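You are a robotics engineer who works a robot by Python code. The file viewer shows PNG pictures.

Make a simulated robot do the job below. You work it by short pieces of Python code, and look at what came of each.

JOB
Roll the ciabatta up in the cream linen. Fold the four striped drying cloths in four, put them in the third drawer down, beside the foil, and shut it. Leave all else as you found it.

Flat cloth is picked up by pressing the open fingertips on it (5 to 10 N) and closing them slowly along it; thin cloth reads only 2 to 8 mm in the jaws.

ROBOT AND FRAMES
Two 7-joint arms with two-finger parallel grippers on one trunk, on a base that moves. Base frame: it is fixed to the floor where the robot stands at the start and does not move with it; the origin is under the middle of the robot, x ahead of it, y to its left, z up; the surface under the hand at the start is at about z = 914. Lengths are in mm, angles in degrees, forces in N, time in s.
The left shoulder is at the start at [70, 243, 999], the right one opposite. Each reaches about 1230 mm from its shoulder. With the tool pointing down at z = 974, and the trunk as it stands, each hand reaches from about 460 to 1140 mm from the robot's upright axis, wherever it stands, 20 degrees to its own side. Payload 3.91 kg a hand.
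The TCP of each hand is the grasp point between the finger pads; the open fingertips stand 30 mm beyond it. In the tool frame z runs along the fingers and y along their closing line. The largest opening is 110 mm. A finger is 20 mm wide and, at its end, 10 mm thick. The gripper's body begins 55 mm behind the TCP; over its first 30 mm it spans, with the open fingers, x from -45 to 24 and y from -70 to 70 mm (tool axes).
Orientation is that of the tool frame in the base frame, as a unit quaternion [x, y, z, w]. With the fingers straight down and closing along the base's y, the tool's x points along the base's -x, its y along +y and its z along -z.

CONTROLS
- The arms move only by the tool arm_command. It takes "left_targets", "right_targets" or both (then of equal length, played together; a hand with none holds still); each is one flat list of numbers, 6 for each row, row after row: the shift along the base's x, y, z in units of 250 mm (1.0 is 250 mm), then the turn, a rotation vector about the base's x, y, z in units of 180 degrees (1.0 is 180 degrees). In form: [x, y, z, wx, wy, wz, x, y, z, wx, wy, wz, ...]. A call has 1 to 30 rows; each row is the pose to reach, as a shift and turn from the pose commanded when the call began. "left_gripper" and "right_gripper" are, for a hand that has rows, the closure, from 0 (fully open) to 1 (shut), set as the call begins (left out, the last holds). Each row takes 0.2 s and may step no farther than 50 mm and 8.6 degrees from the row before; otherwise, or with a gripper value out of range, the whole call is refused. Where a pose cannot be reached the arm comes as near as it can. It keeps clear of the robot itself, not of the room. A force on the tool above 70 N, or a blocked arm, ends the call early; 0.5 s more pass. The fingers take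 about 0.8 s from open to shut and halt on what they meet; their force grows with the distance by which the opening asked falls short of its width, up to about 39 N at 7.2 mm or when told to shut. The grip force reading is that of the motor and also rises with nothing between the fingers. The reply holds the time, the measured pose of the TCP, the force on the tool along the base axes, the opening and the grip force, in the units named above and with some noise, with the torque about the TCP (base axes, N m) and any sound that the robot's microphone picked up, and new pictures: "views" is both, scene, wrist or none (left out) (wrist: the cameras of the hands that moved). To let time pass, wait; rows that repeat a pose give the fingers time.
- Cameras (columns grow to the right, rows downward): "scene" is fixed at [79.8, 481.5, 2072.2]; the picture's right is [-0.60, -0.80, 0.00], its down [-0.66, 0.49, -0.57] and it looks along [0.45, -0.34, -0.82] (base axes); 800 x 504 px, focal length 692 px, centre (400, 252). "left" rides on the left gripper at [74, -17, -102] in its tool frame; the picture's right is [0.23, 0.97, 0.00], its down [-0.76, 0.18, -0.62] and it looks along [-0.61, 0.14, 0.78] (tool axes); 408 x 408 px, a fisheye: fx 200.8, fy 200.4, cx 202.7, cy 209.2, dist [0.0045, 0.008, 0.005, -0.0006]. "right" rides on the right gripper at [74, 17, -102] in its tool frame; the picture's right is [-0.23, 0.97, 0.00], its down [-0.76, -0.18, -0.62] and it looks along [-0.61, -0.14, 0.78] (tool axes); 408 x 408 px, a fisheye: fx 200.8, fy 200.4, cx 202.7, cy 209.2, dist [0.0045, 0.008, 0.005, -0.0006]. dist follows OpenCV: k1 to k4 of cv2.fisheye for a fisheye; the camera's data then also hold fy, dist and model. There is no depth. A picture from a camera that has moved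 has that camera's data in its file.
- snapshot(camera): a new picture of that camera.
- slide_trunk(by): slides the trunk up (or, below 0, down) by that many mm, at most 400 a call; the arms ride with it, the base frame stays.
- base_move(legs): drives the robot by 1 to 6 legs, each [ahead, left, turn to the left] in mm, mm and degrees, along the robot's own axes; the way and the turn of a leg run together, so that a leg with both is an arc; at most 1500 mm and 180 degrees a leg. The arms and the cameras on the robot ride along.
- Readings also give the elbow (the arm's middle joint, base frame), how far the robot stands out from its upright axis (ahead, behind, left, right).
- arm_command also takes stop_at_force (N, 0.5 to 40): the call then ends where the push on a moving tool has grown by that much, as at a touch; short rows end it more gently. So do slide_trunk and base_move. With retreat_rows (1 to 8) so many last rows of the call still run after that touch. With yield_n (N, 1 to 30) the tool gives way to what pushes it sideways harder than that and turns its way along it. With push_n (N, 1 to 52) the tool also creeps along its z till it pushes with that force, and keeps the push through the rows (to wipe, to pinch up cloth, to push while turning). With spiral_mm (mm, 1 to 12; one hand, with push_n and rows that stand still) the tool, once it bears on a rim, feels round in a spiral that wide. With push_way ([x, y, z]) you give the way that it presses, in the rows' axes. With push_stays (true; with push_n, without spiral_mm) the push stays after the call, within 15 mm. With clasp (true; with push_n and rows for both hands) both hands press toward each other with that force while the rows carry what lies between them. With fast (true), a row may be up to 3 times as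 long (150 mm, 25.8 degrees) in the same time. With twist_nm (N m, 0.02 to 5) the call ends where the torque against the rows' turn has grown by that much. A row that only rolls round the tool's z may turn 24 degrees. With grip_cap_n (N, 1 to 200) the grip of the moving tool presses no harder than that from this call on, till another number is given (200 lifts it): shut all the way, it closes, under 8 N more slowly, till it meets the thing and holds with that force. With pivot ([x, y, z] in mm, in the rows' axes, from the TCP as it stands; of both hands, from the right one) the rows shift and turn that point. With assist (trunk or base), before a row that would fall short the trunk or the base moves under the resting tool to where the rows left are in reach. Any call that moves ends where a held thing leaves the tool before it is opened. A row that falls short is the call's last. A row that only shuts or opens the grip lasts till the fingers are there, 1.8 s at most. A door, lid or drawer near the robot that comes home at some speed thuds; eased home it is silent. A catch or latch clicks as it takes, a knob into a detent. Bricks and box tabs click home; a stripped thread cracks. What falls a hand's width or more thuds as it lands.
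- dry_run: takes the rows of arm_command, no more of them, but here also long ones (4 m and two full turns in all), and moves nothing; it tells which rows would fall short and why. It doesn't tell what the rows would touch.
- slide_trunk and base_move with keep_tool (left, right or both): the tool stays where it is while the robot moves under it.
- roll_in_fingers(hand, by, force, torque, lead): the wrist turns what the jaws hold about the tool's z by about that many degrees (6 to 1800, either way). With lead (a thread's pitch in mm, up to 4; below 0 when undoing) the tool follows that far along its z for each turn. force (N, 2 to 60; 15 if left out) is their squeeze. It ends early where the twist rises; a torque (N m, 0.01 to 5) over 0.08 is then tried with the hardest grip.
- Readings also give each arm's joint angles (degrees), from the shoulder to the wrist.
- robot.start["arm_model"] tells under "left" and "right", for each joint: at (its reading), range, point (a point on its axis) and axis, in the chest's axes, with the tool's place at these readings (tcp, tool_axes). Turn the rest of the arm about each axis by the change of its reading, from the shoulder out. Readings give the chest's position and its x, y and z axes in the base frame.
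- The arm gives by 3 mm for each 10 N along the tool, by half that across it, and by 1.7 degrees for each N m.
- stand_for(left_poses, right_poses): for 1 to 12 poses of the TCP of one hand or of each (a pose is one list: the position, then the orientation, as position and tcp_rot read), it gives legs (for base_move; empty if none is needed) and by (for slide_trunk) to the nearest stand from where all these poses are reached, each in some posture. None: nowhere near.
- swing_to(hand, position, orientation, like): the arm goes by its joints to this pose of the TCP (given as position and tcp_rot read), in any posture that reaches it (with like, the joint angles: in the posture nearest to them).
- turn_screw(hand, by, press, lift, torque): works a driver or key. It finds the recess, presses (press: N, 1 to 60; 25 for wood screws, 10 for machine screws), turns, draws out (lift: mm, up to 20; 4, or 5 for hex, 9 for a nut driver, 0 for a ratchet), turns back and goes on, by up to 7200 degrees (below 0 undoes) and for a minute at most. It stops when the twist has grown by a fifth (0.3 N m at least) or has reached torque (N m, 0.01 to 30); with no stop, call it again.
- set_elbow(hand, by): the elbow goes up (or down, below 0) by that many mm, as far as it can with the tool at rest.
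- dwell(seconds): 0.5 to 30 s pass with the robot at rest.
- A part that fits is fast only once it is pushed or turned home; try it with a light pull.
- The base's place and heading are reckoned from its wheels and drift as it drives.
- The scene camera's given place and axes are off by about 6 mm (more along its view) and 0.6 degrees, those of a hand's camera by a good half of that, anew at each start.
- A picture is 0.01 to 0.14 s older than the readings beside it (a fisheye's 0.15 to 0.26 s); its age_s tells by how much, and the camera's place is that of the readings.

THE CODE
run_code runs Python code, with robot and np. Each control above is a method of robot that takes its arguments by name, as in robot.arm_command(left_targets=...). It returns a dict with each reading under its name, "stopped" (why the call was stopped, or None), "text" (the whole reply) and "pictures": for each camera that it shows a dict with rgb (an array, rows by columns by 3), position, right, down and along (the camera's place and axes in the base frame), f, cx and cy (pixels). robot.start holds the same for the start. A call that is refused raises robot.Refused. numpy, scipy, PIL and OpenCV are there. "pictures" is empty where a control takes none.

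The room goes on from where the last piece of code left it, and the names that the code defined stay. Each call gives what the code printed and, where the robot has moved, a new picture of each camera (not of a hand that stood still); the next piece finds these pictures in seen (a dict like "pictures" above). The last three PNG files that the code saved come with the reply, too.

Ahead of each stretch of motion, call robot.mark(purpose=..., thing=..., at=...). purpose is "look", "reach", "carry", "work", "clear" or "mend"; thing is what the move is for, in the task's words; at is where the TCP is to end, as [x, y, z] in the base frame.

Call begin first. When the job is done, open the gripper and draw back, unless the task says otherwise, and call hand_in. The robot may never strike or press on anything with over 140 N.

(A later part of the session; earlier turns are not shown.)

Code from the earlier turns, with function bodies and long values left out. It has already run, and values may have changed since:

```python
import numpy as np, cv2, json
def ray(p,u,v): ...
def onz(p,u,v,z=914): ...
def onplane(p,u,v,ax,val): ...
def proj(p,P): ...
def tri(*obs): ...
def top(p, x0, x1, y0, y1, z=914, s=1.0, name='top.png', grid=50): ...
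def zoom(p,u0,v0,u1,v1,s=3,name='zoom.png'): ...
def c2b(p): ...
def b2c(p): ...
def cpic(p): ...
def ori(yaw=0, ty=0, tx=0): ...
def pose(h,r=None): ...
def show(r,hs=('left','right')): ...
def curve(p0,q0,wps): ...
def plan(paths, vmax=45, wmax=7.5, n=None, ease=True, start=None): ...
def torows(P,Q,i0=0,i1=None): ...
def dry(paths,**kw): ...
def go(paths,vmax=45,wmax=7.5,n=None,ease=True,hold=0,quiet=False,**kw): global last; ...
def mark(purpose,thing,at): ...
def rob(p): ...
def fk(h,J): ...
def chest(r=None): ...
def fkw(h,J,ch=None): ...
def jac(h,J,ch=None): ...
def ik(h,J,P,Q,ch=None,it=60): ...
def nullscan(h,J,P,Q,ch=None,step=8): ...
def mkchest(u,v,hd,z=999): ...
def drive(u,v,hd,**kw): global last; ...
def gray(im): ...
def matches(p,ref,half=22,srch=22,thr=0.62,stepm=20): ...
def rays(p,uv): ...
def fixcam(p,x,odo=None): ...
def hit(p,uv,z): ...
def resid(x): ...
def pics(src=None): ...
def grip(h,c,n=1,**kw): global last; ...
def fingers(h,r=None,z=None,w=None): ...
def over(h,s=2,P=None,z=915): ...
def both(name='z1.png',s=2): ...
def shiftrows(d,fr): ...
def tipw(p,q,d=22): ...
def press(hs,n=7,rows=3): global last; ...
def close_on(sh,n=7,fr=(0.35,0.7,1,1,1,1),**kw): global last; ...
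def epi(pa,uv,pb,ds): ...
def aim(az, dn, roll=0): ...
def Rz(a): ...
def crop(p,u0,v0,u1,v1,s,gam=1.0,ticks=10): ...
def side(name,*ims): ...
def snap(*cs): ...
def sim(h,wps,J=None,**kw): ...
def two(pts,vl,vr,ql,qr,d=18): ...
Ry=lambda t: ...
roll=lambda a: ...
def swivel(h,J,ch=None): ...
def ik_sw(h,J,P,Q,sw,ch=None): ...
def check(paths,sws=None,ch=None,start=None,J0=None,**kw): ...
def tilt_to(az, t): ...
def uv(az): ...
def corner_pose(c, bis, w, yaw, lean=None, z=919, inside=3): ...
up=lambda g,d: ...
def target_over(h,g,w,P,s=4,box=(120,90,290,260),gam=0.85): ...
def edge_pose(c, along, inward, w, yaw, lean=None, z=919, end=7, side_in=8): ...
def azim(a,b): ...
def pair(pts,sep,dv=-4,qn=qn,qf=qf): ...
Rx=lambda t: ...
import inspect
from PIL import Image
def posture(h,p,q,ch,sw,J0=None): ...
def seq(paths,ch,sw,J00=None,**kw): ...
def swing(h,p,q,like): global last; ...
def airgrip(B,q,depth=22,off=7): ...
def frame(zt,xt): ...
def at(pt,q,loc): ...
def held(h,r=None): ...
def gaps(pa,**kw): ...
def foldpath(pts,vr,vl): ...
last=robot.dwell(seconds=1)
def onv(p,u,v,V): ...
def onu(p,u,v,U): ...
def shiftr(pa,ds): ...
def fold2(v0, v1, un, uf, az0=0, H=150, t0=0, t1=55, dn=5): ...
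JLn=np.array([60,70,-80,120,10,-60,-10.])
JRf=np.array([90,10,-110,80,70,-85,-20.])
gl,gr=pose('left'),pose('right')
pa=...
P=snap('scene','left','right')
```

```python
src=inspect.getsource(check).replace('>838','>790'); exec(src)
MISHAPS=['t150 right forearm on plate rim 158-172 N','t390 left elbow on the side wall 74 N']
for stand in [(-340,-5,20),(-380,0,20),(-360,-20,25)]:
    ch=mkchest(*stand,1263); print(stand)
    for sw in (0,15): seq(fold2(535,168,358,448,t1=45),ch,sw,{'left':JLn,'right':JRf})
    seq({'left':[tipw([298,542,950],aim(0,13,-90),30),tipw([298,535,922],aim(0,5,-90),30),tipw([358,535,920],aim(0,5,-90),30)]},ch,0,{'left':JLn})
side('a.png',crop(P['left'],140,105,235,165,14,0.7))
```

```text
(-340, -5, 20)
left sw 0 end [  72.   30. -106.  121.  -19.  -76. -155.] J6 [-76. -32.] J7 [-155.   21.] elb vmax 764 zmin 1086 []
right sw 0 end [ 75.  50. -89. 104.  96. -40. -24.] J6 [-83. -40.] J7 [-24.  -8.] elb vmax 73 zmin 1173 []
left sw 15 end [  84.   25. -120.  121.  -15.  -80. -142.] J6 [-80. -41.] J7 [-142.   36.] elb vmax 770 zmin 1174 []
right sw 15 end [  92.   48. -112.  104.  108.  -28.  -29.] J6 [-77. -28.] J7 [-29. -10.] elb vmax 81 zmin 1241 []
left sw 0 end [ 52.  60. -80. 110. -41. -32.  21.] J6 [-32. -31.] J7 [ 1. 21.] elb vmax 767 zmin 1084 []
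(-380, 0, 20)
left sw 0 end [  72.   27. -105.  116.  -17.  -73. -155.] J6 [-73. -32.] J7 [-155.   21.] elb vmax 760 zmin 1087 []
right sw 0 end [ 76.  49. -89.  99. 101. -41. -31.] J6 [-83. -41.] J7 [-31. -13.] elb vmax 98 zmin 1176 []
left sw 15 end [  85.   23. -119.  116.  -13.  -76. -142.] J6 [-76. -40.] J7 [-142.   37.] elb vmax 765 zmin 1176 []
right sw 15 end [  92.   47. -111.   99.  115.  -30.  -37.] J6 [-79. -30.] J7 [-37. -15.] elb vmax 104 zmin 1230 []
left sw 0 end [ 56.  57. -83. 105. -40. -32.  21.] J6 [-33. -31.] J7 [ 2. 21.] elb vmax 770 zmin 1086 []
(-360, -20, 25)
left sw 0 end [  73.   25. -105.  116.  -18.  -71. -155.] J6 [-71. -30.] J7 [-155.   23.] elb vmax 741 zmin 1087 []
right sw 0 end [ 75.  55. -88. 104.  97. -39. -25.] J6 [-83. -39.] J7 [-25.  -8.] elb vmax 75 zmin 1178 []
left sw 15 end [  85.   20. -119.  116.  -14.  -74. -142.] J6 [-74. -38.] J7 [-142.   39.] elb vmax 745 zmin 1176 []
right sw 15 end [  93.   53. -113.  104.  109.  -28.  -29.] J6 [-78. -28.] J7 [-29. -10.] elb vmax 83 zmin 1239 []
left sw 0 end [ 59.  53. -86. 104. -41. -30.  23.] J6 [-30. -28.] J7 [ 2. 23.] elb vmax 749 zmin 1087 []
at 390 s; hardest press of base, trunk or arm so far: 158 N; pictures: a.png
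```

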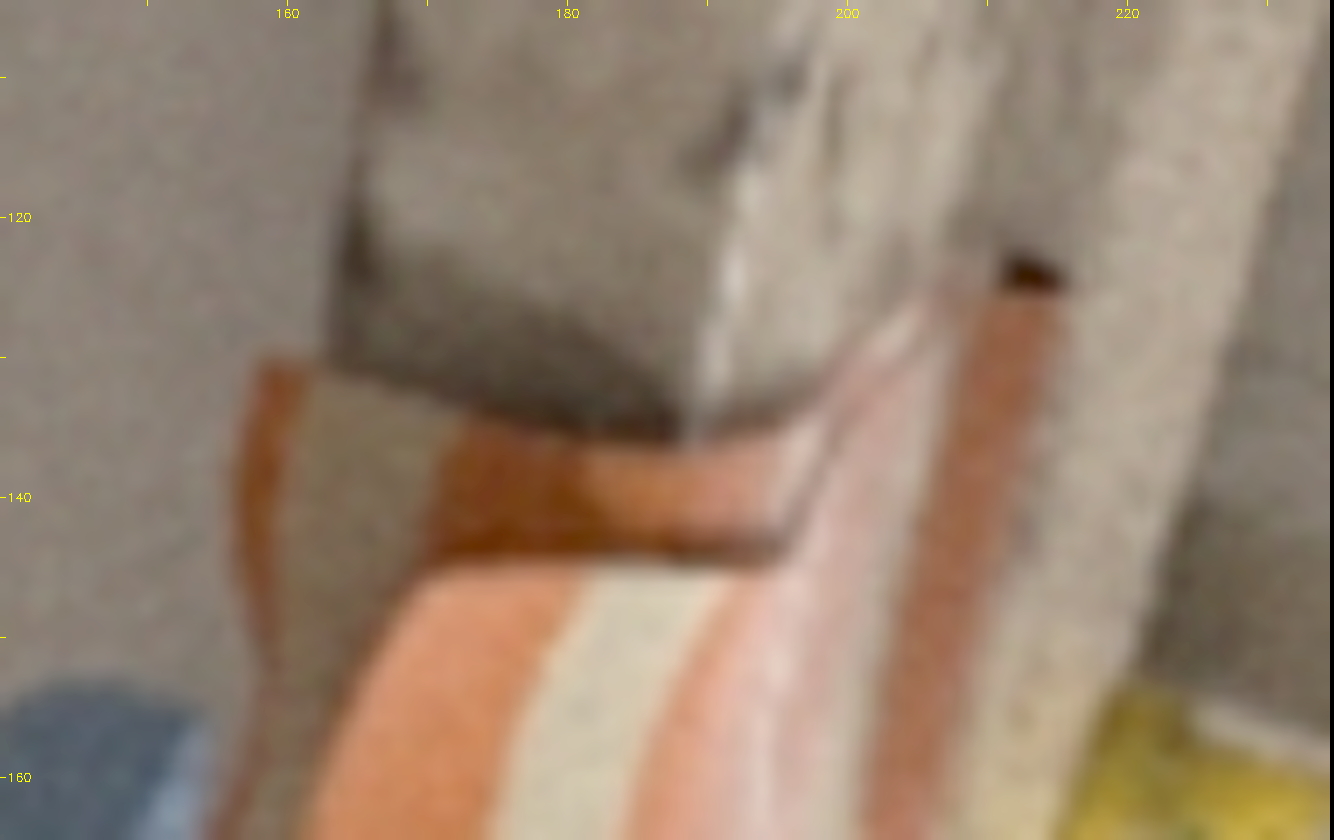

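```python
mark('mend','orange striped cloth',pose('left')[0])
drive(-360,-20,25,keep_tool='both')
print(swivel('right',last['right_joint angles']),swivel('left',last['left_joint angles']))
P=snap('scene','left','right')
top(P['right'],300,520,330,620,z=920,s=4,name='b.png',grid=20)
```

```text
left [265.4 540.6 947. ] z [ 0.97 -0.   -0.24] y [0.24 0.   0.97] F [ 0.1 -1.   1.4] w 72.4 g 0.1 elb [-303.  828. 1154.] J [ 23.  79. -53. 129. -26. -40.  10.]
right [ 411.8  427.4 1071.4] z [ 0.11  0.14 -0.98] y [-0.88  0.47 -0.03] F [ 0.3 -0.5 -0.1] w 33.8 g 0.0 elb [ 299.  -90. 1355.] J [ 100.    2. -104.   81.   96.  -70.   24.]
t 393.1 stopped stopped in leg 1: the robot was blocked (no touch is felt); the commanded pose is now the measured one base [-326.   48.] 8.4 chest z 1264.2
   the left forearm leant on something, up to 41 N | hardest press of base, trunk or arm so far: 158 N | stops so far: 3 | stopped in leg 1: the robot was blocked (no touch is felt); the commanded pose is now the measured one
16.972984692974645 6.313289043828461
at 393 s; hardest press of base, trunk or arm so far: 158 N; pictures: scene, b.png
```

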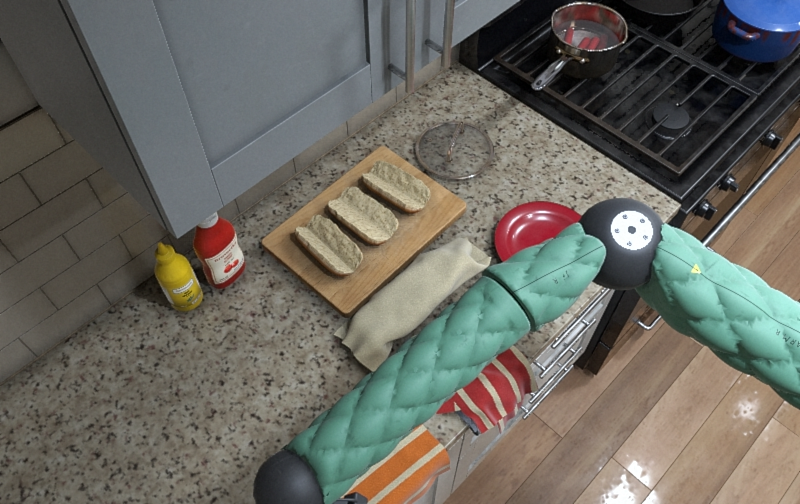

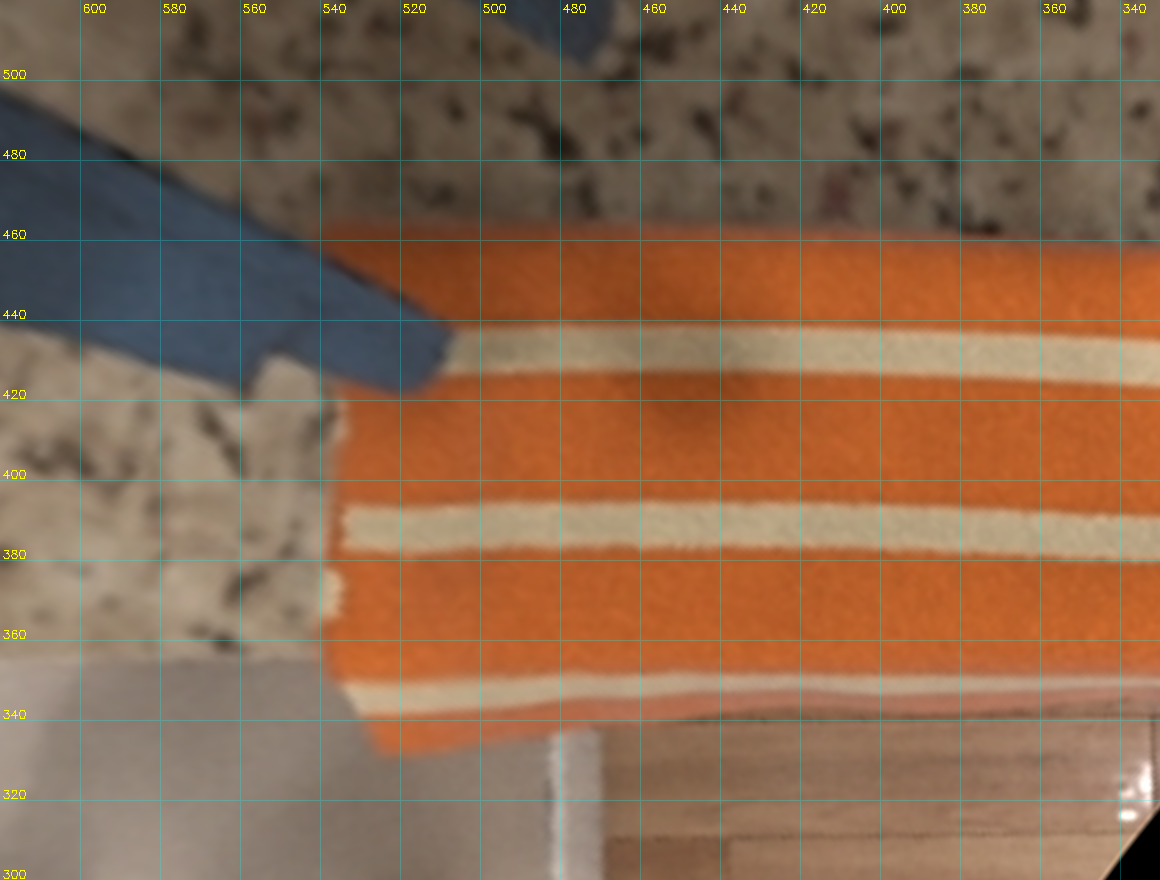

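```python
MISHAPS.append('t393 same elbow still on the wall, 41 N, as the base began to turn')
mark('mend','orange striped cloth',pose('left')[0]+[0,-68,0])
drive(-335,-20,8.4)
```

```text
left [254.9 469.  950. ] z [ 0.97  0.   -0.23] y [ 0.23 -0.    0.97] F [ 1.  -1.5  1.4] w 72.4 g 0.1 elb [-312.  759. 1154.] J [ 23.  79. -53. 129. -26. -41.   9.]
right [ 401.8  354.5 1073.4] z [ 0.11  0.14 -0.98] y [-0.88  0.47 -0.04] F [ 0.6 -0.1 -0.4] w 33.8 g 0.1 elb [ 291. -163. 1356.] J [ 100.    2. -104.   81.   96.  -70.   24.]
t 394.7 stopped None base [-343.  -20.] 8.3 chest z 1264.9
   the left forearm leant on something, up to 21 N | hardest press of base, trunk or arm so far: 158 N | stops so far: 3
at 395 s; hardest press of base, trunk or arm so far: 158 N; pictures: scene, right, left
```

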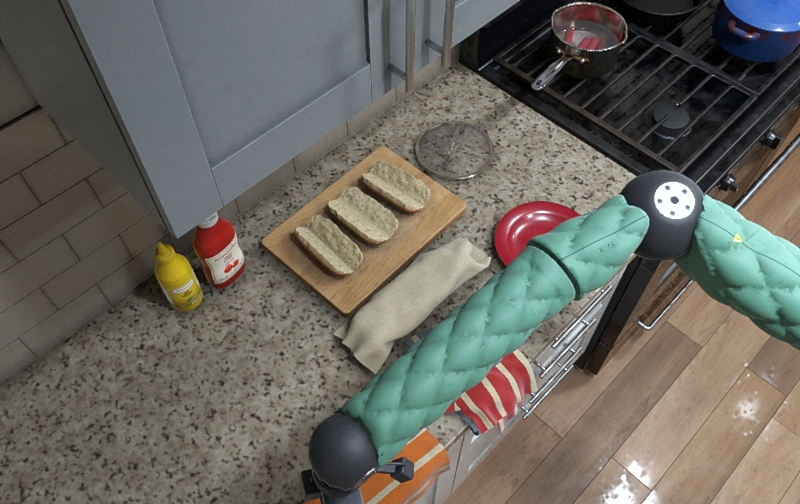

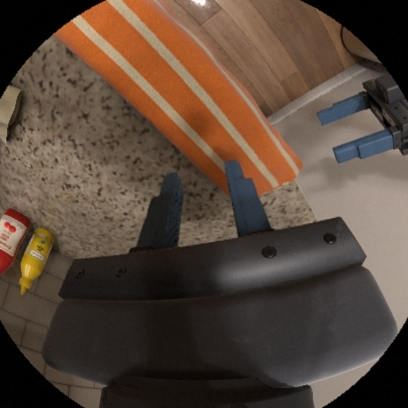

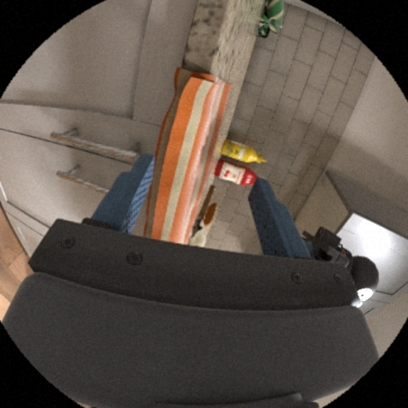

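```python
drive(-350,-22,24,keep_tool='both')
pa={'left':[tipw([298,528,920],aim(0,6,-90),30)],'right':[tipw([448,505,1000],ori(90,0,3),30)]}
if not last['stopped'] and check(pa):
    mark('reach','orange striped cloth',pa['right'][-1][0])
    go(pa,vmax=35)
P=snap('scene','left','right')
side('a.png',crop(P['left'],110,80,290,240,5,0.8),crop(P['right'],110,70,290,230,5,0.8))
top(P['right'],300,520,330,620,z=920,s=4,name='b.png',grid=20)
```

```text
left [251.4 475.9 948.1] z [ 0.97  0.01 -0.23] y [ 0.23 -0.    0.97] F [ 1.6 -0.9  1.3] w 72.4 g 0.1 elb [-374.  717. 1033.] J [ 39.  58. -62. 122. -10. -36. -16.]
right [ 399.   362.7 1071.6] z [ 0.11  0.14 -0.98] y [-0.89  0.46 -0.03] F [ 0.2 -0.2  0.4] w 33.8 g 0.0 elb [ 344. -161. 1369.] J [ 103.   22. -107.   92.   94.  -69.   31.]
t 397.7 stopped None base [-350.  -25.] 24.3 chest z 1264.7
   hardest press of base, trunk or arm so far: 158 N | stops so far: 3
left sw -12 end [ 35.  57. -59. 113. -30. -25.   0.] J6 [-35. -25.] J7 [-16.   0.] elb vmax 719 zmin 1011 []
right sw 17 end [  95.    3. -106.   58.  104.  -76.  -13.] J6 [-76. -69.] J7 [-13.  30.] elb vmax 21 zmin 1305 []
left [269.8 528.3 922.1] z [ 0.99  0.   -0.1 ] y [ 0.1  -0.    0.99] F [ 1.6 -1.2  1.5] w 72.4 g 0.1 elb [-394.  694.  990.] J [ 30.  56. -52. 114. -25. -24.  -8.]
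right [ 450.1  504.6 1028.5] z [-0.    0.06 -1.  ] y [-1.  0.  0.] F [0.3 0.1 0.4] w 33.8 g 0.1 elb [ 308.    8. 1303.] J [  95.    4. -104.   60.  102.  -77.  -11.]
t 400.1 stopped None base [-350.  -25.] 24.3 chest z 1263.5
   left joints allow a turn about the tool's z of: [220.0, -280.0] | right joints allow a turn about the tool's z of: [190.0, -160.0] | hardest press of base, trunk or arm so far: 158 N | stops so far: 3
at 400 s; hardest press of base, trunk or arm so far: 158 N; pictures: scene, right, left, a.png, b.png
```

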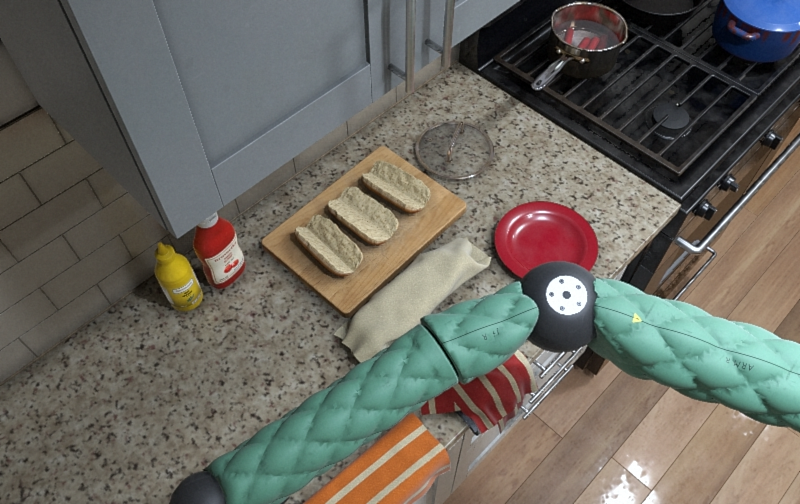

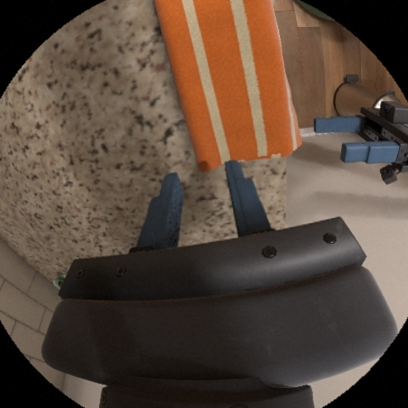

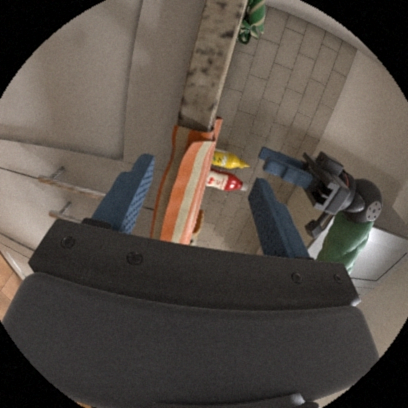

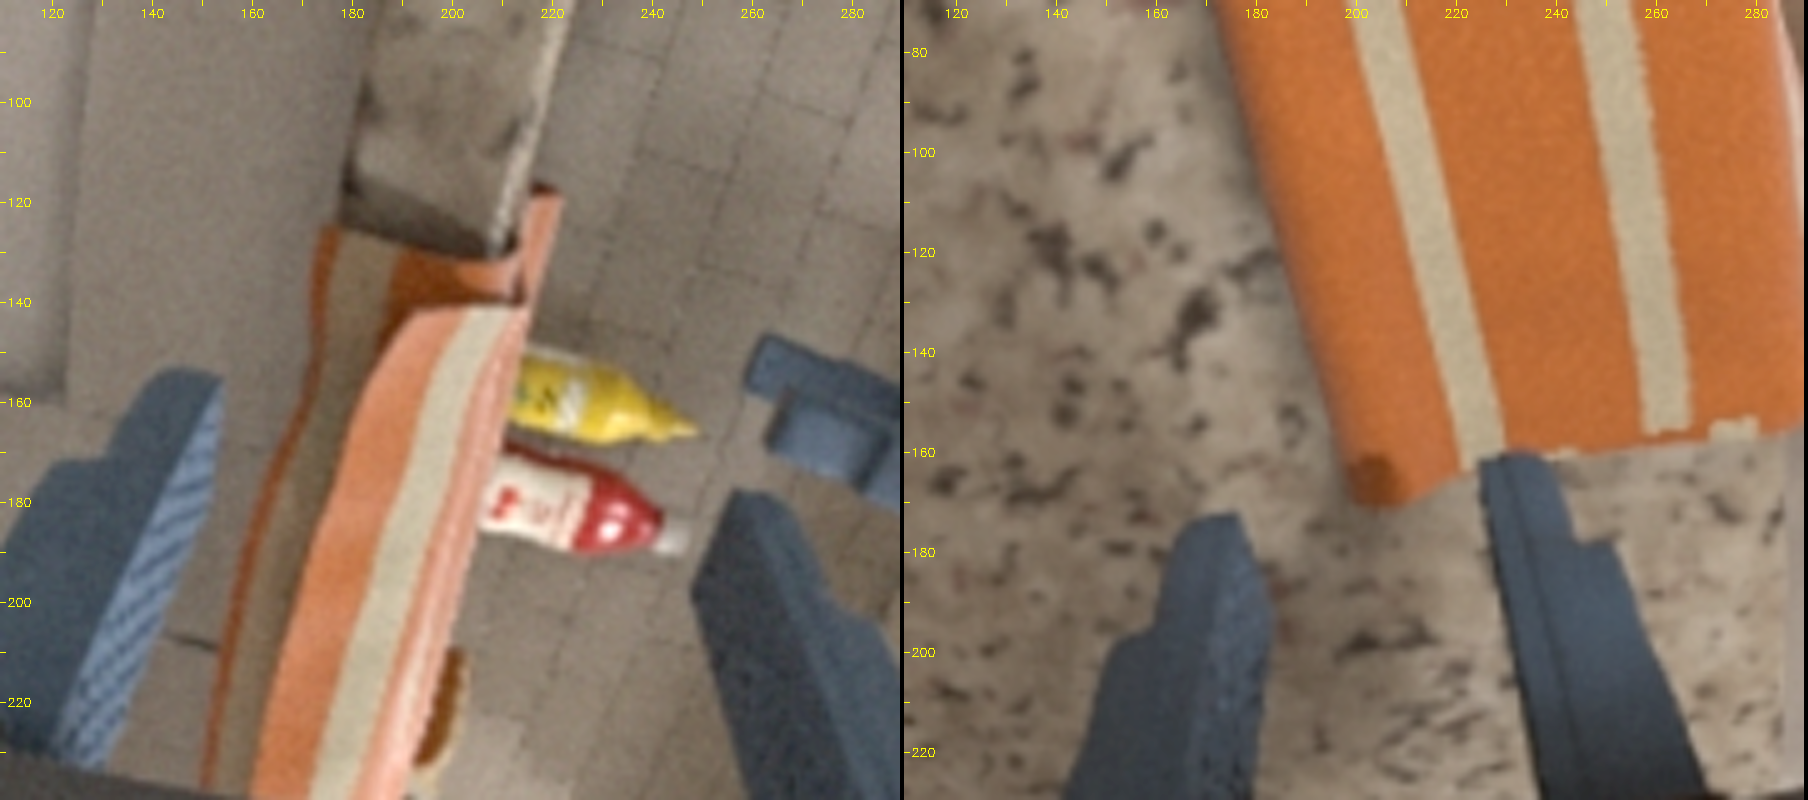

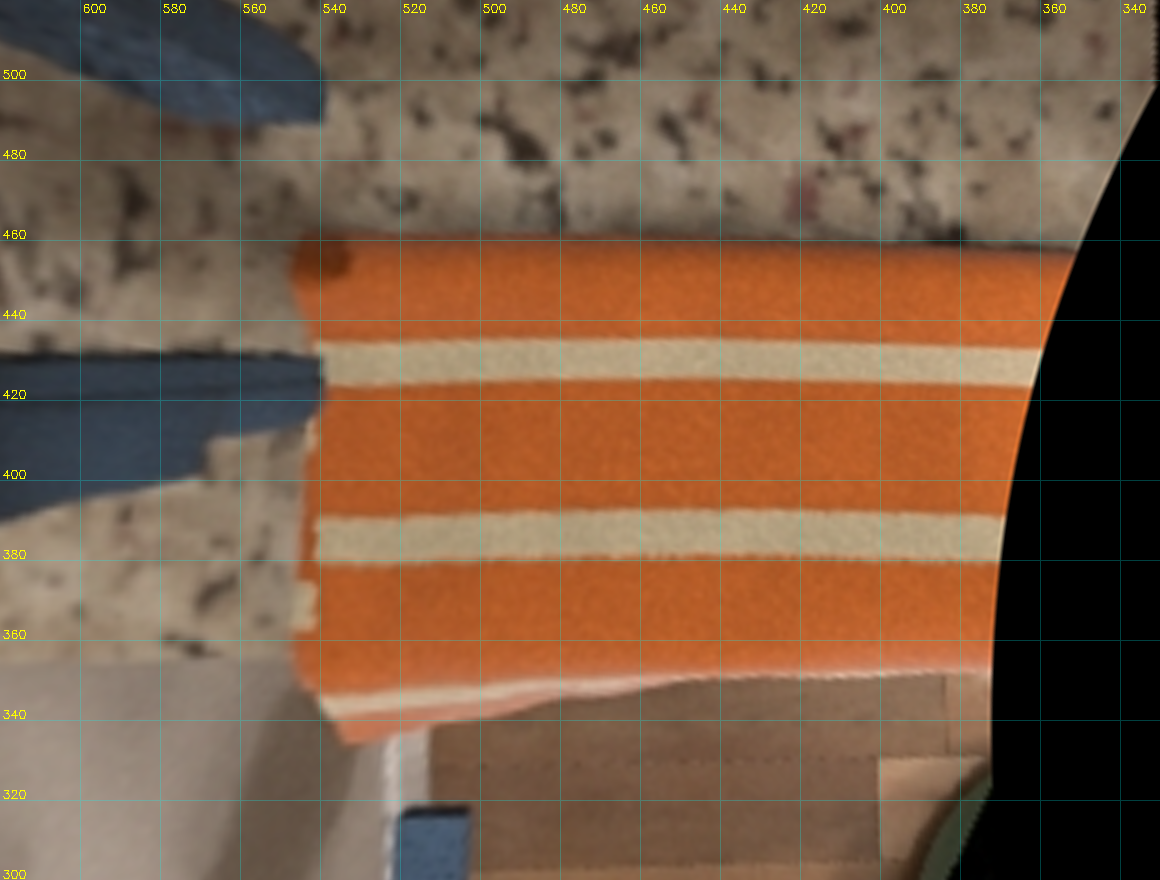

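```python
pr=lambda X: proj(P['right'],np.array(X,float))
print('top corner',tri((P['left'],192,142),(P['right'],*pr([334,534.5,920]))))
print('stripe end',tri((P['left'],209,141),(P['right'],*pr([344,539,920]))))
print('tube',tri((P['left'],221,118),(P['right'],207,171)))
for v in (560,580,600): print('edge R',onz(P['right'],*pr([355,v,920]),z=914).round(1))
for px in [(210,127),(214,115),(219,100),(223,84)]: print('edge L',onz(P['left'],*px,z=914).round(1),onu(P['left'],*px,355).round(1))
print('low corner',[onv(P['left'],174,125,V).round() for V in (543,548,553)],onu(P['left'],174,125,348).round())
for px in [(178,124),(182,100)]: print('bottom of slab',onu(P['left'],*px,355).round())
print(P['left']['position'],P['right']['position'])
```

```text
top corner (array([327.2, 542.5, 905.7]), [0.5, 0.5])
stripe end (array([343.5, 541. , 918.5]), [1.1, 1.1])
tube (array([452.5, 543.8, 926.4]), [0.1, 0.1])
edge R [352.7 563.9 914. ]
edge R [352.7 584.5 914. ]
edge R [352.7 605.1 914. ]
edge L [517.1 510.8 914. ] [355.  551.8 916.4]
edge L [644.9 509.5 914. ] [355.  563.8 917.2]
edge L [989.1 510.3 914. ] [355.  578.4 918. ]
edge L [833.2 581.  914. ] [355.  593.3 917.8]
low corner [array([365., 543., 882.]), array([347., 548., 885.]), array([330., 553., 888.])] [348. 548. 885.]
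bottom of slab [355. 548. 887.]
bottom of slab [355. 571. 886.]
[172.62145879 597.95643543 919.20574141] [ 432.96952562  425.48983352 1127.23630737]
at 400 s; hardest press of base, trunk or arm so far: 158 N; pictures: none, as the robot has not moved
```

```python
gF=tipw([446,534,921],ori(90,0,0),30)
pa={'right':[up(gF,30),gF]}
if check(pa):
    mark('reach','orange striped cloth corner',gF[0])
    go(pa,vmax=28,quiet=True)
    press(['right'],5,3)
    close_on({'right':[-7,0,0]},5)
    last=robot.set_elbow(hand='left',by=130); show(last,['left'])
P=snap('scene','left','right')
side('a.png',crop(P['left'],140,90,280,230,6,0.8),crop(P['right'],130,80,330,240,5,0.8))
print(swivel('left',last['left_joint angles']))
```

```text
right sw 15 end [  89.   -3. -107.   48.  101.  -77.  -16.] J6 [-78. -77.] J7 [-16. -13.] elb vmax 74 zmin 1246 []
right [444.9 533.8 947.4] z [-0. -0. -1.] y [-1.   -0.01  0.  ] F [ 0.4 -0.2  2.1] w 33.8 g 0.1 elb [ 282.   61. 1253.] J [  90.   -3. -106.   50.  100.  -77.  -14.]
t 402.5 stopped None base [-350.  -25.] 24.3 chest z 1267.3
   right joints allow a turn about the tool's z of: [190.0, -150.0] | hardest press of base, trunk or arm so far: 158 N | stops so far: 3
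right [438.7 534.1 947.1] z [-0. -0. -1.] y [-1. -0.  0.] F [ 0.6 -0.5  4.8] w 2.4 g 38.3 elb [ 282.   59. 1253.] J [  90.   -2. -106.   51.  100.  -77.  -14.]
t 403.9 stopped None base [-350.  -25.] 24.3 chest z 1267.2
   right joints allow a turn about the tool's z of: [190.0, -150.0] | hardest press of base, trunk or arm so far: 158 N | stops so far: 3
left [269.7 529.2 922.6] z [ 0.99  0.   -0.1 ] y [ 0.1  -0.    0.99] F [ 1.9 -1.2  1.3] w 72.4 g 0.1 elb [-341.  747. 1117.] J [ 60.  61. -90. 114. -42. -34.  23.]
t 406.2 stopped None base [-350.  -25.] 24.3 chest z 1264.2
   hardest press of base, trunk or arm so far: 158 N | stops so far: 3
4.095171760380999
at 406 s; hardest press of base, trunk or arm so far: 158 N; pictures: scene, right, a.png
```

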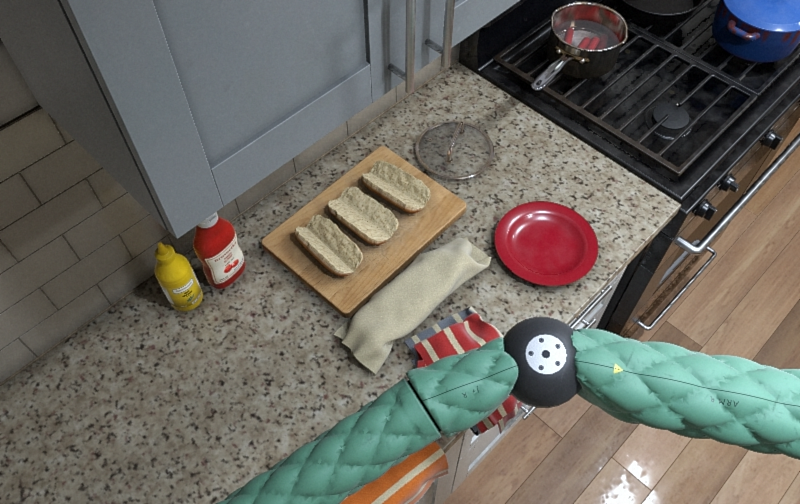

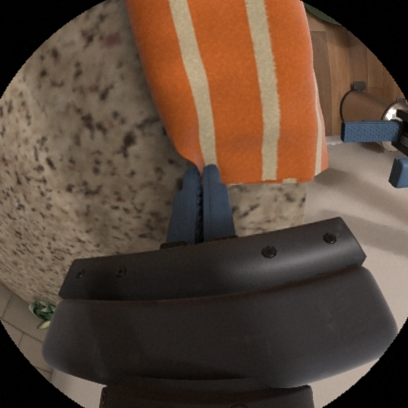

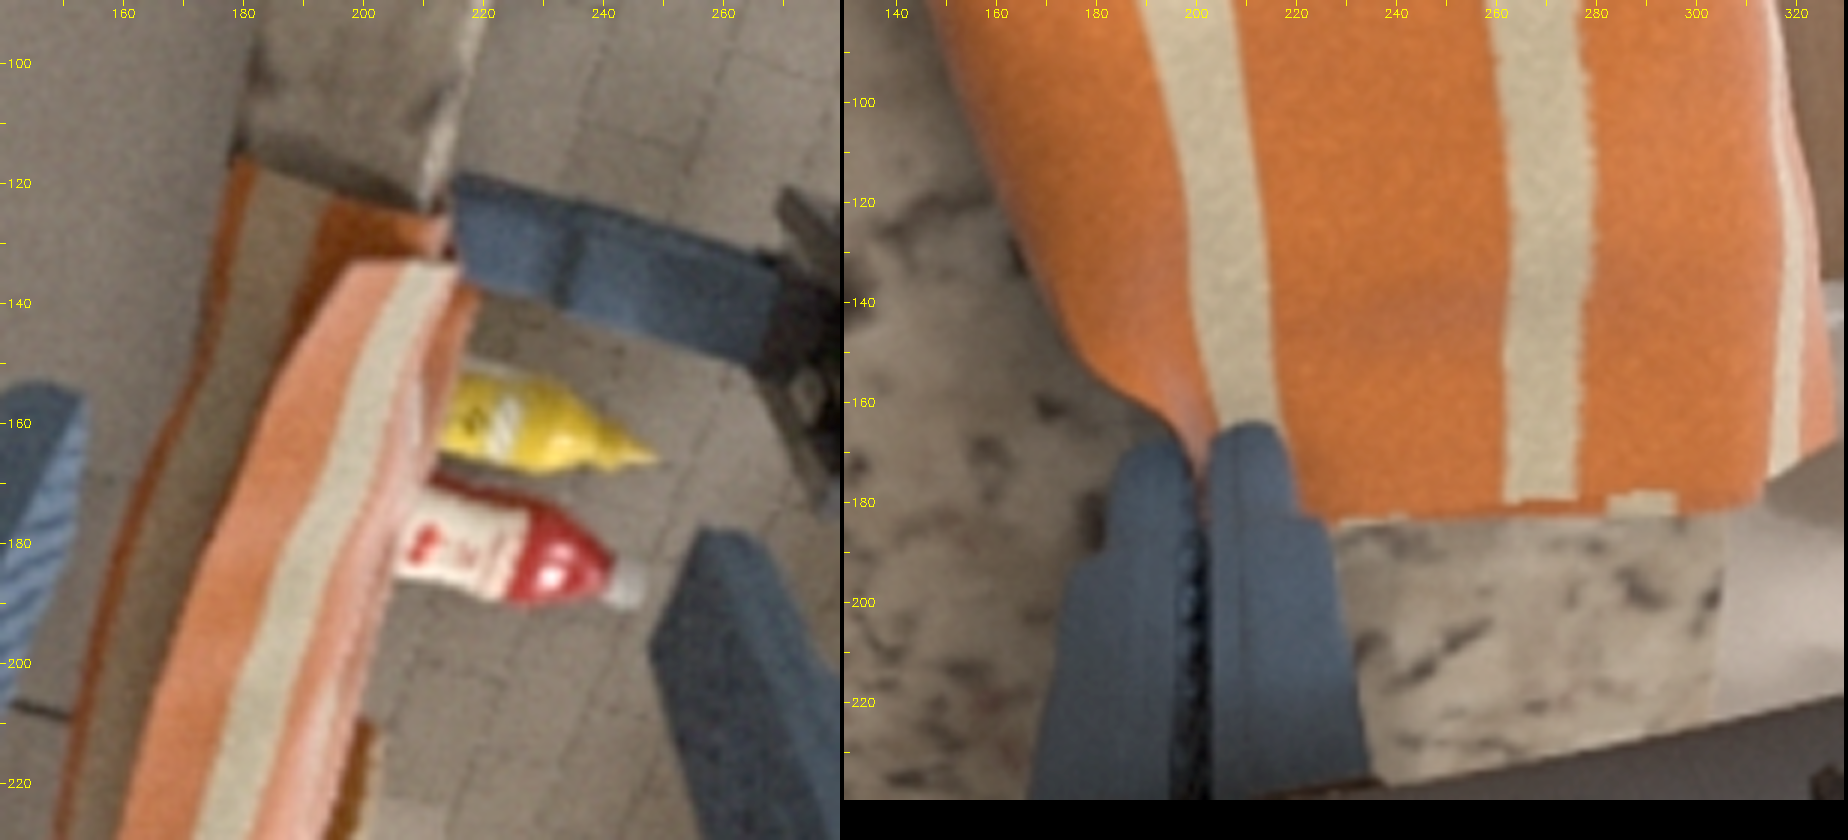

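```python
print([onz(P['right'],*px,z=914).round(1) for px in ((305,190),(304,215))])
print(tri((P['left'],198,133),(P['right'],329,167)),onu(P['left'],179,116,347).round())
q=aim(0,0,-90)
gN=tipw([350,538,919],q,30)
pa={'left':[tipw([318,537,916],q,30),gN]}
if check(pa):
    mark('reach','orange striped cloth corner',gN[0])
    go(pa,vmax=18,left_gripper=1-80/110,stop_at_force=4)
P=snap('left','right')
side('a.png',crop(P['left'],120,110,290,250,5,0.8),crop(P['right'],260,100,380,240,6,0.8))
```

```text
[array([353.4, 566. , 914. ]), array([351.6, 596.1, 914. ])]
(array([327.3, 551.1, 908.7]), [1.4, 1.4]) [347. 558. 888.]
left sw 4 end [ 61.  56. -92. 105. -54. -35.  35.] J6 [-36. -34.] J7 [24. 35.] elb vmax 751 zmin 1098 []
left [320.  538.  918.3] z [ 1.  0. -0.] y [0.   0.01 1.  ] F [ 1.9 -1.6  1.4] w 80.4 g 0.1 elb [-306.  733. 1087.] J [ 57.  56. -86. 107. -52. -33.  32.]
t 408.9 stopped None base [-350.  -25.] 24.3 chest z 1264.5
   left joints allow a turn about the tool's z of: [230.0, -310.0] | hardest press of base, trunk or arm so far: 158 N | stops so far: 3
at 409 s; hardest press of base, trunk or arm so far: 158 N; pictures: scene, left, a.png
```

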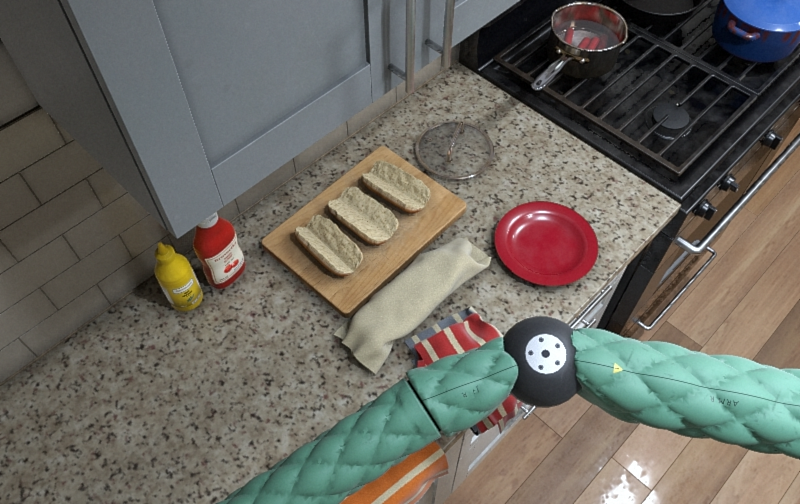

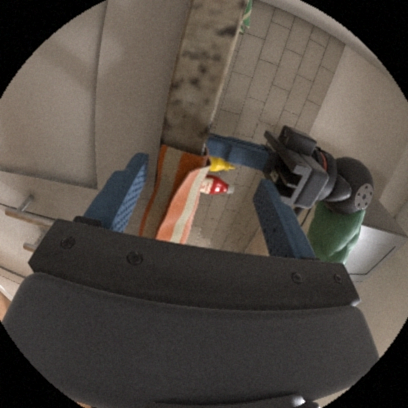

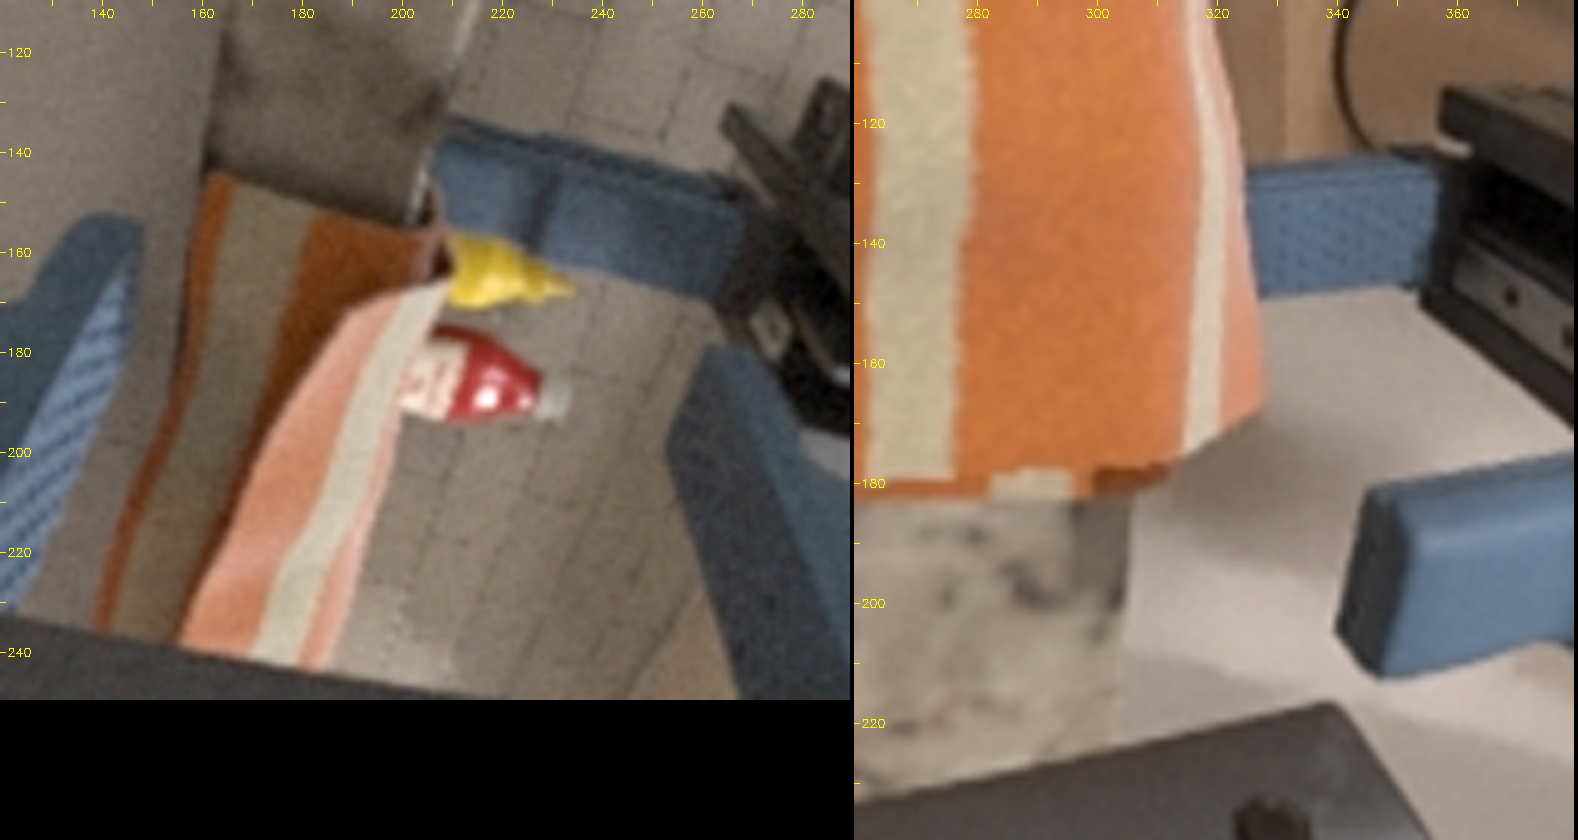

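```python
print(onu(P['left'],162,144,347).round(),onv(P['left'],162,144,558).round())
mark('reach','orange striped cloth corner',pose('left')[0])
go({'left':[tipw([349,541,919],aim(0,0,-90),30)]},n=1,hold=4,left_gripper=1,grip_cap_n=30)
P=snap('left','right')
side('a.png',crop(P['left'],120,110,290,250,5,0.8),crop(P['right'],260,100,380,240,6,0.8))
```

```text
[347. 558. 888.] [348. 558. 888.]
left [318.9 541.1 918.9] z [ 1. -0.  0.] y [-0. -0.  1.] F [ 2.1 -1.6  1.5] w 30.9 g 0.0 elb [-309.  733. 1087.] J [ 57.  56. -86. 107. -54. -33.  32.]
t 410.5 stopped None base [-350.  -25.] 24.3 chest z 1264.5
   left joints allow a turn about the tool's z of: [230.0, -310.0] | hardest press of base, trunk or arm so far: 158 N | stops so far: 3
at 412 s; hardest press of base, trunk or arm so far: 158 N; pictures: scene, left, a.png
```

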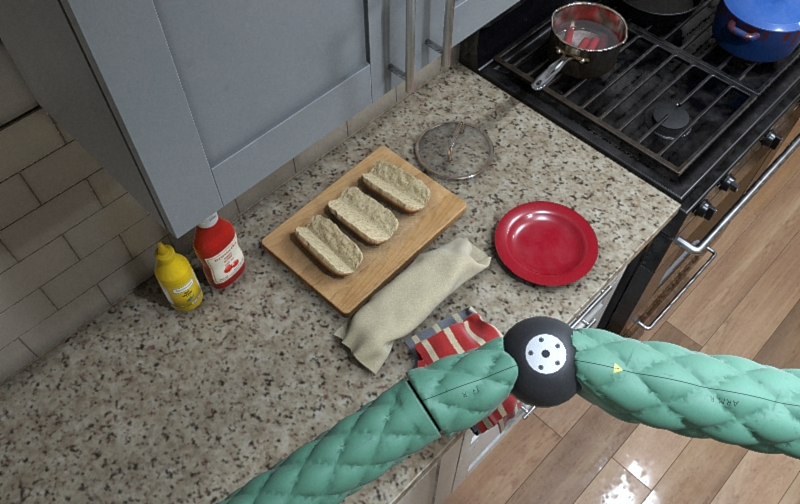

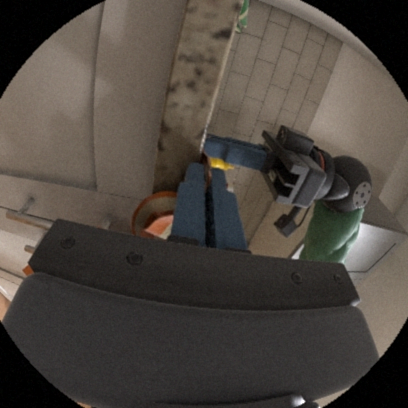

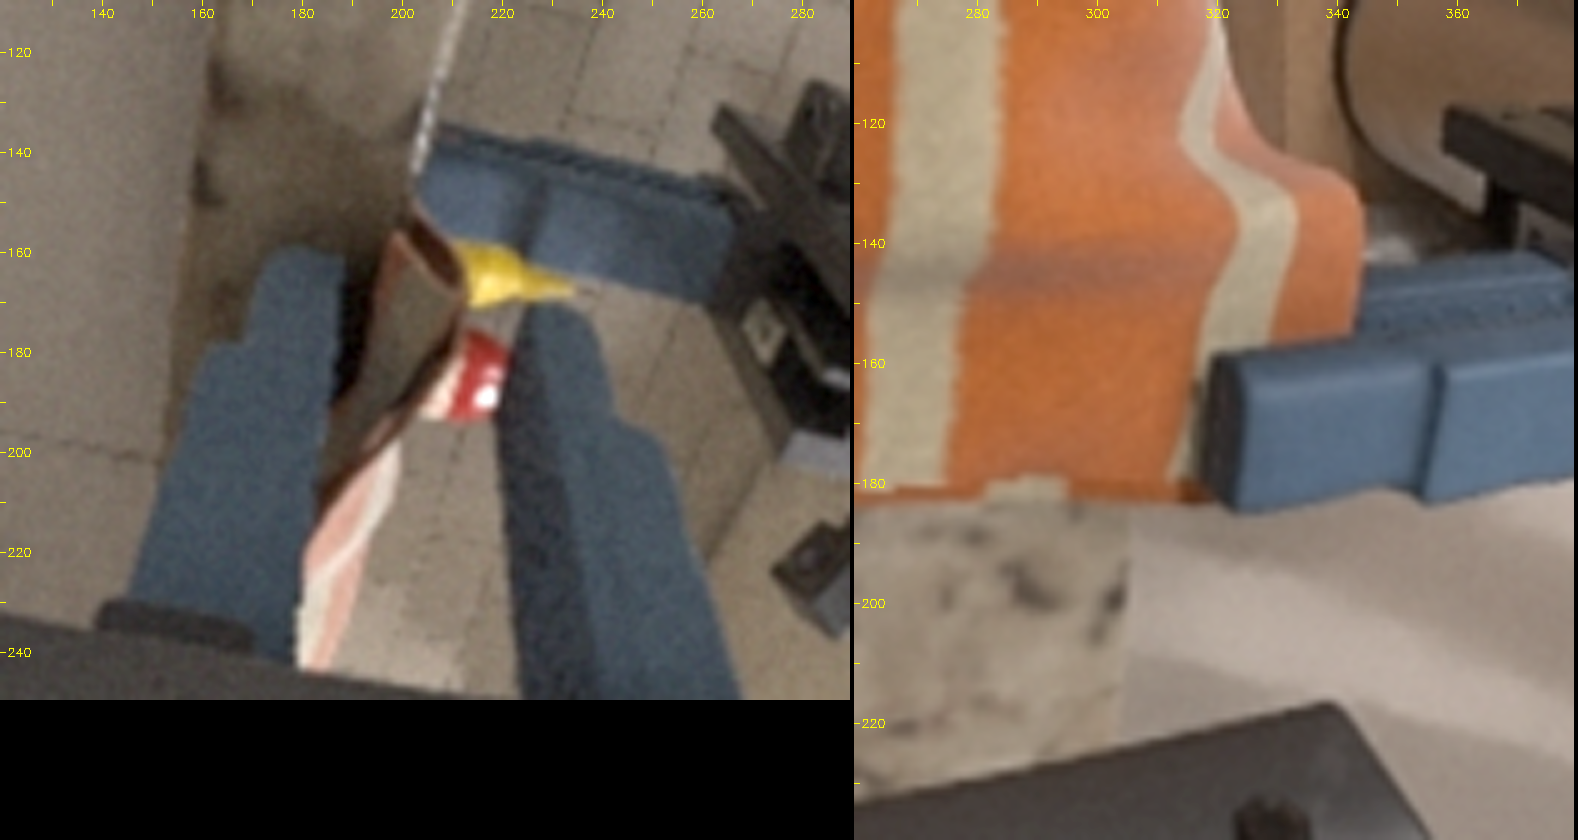

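```python
P=snap('scene','left','right')
side('a.png',crop(P['left'],120,130,260,250,6,0.7),crop(P['right'],240,80,380,220,6,0.8))
def fold2b(v0,v1,H=135,t1=45,rollmax=158,zend=(940,938)):
    pn,qn0=pose('left'); pf,qf0=pose('right')
    tn=pn+qn0.apply([0,0,30]); tf=pf+qf0.apply([0,0,30])
    f=np.array([0.04,0.22,0.5,0.76,0.93,1.0]); hz=np.array([0.4,0.88,1,0.82,0.45,0]); a=np.array([28,62,95,125,148,165])/165
    near=[tipw([tn[0],tn[1]+(v1-v0)*x,max(tn[2]+H*h,zend[0] if x>0.9 else 0)],Ry(8*x)*Rx(t*rollmax)*qn0,30) for x,h,t in zip(f,hz,a)]
    far=[tipw([tf[0],tf[1]+(v1-v0)*x,max(tf[2]+2+H*h,zend[1] if x>0.9 else 0)],Rx(t*t1)*qf0,30) for x,h,t in zip(f,hz,a)]
    return {'left':near,'right':far}
print([onz(P['scene'],*px,z=921).round() for px in ((404,411),(433,442))])
pa=fold2b(553,165); check(pa); check(pa,sws=(-10,25))
```

```text
[array([461., 150., 921.]), array([387., 153., 921.])]
left sw 1 end [  73.   25. -108.  118.  -22.  -73. -146.] J6 [-73. -33.] J7 [-146.   33.] elb vmax 750 zmin 1080 []
right sw 15 end [  92.   55. -112.  107.  106.  -27.  -28.] J6 [-77. -27.] J7 [-28.  -7.] elb vmax 72 zmin 1244 []
left sw -10 end [  63.   27.  -98.  118.  -24.  -70. -156.] J6 [-70. -28.] J7 [-156.   33.] elb vmax 736 zmin 1035 []
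left sw 25 end [  92.   15. -129.  118.  -15.  -80. -125.] J6 [-80. -33.] J7 [-125.   34.] elb vmax 753 zmin 1080 []
right sw -10 end [ 59.  55. -69. 107.  89. -47. -24.] J6 [-84. -47.] J7 [-24.  -6.] elb vmax 72 zmin 1107 []
right sw 25 end [ 104.   51. -128.  107.  119.  -19.  -36.] J6 [-77. -19.] J7 [-36. -10.] elb vmax 72 zmin 1244 ['sing']
at 414 s; hardest press of base, trunk or arm so far: 158 N; pictures: a.png
```

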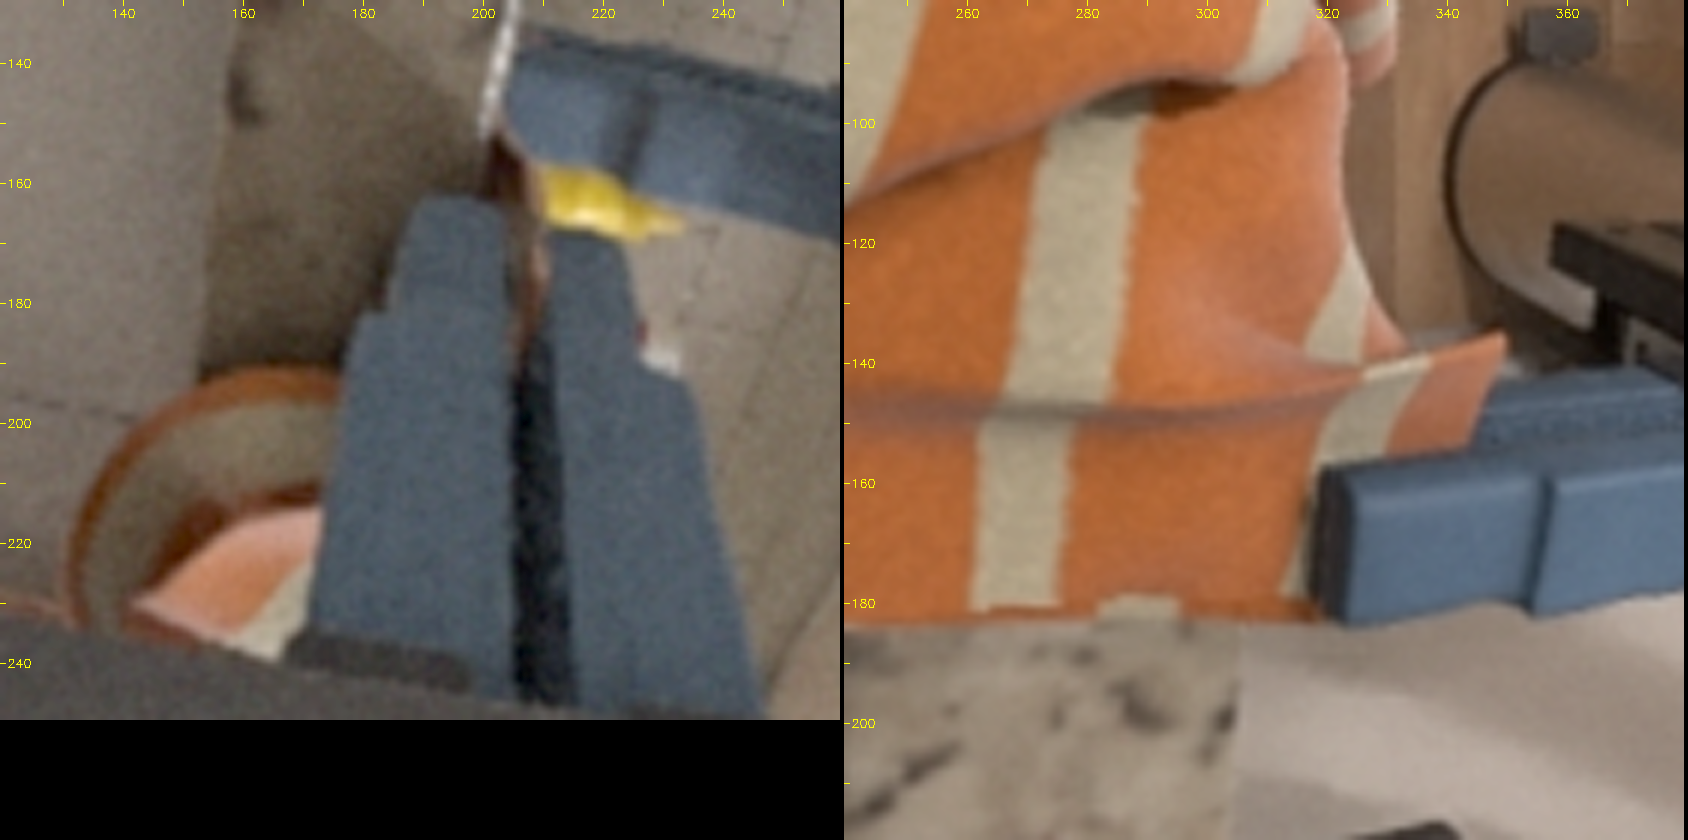

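```python
P=snap('scene','left','right')
side('a.png',crop(P['scene'],220,330,580,504,5))
side('b.png',crop(P['right'],0,0,408,260,4,0.8))
side('c.png',crop(P['left'],0,100,300,330,5,0.7))
```

```text
at 414 s; hardest press of base, trunk or arm so far: 158 N; pictures: a.png, b.png, c.png
```

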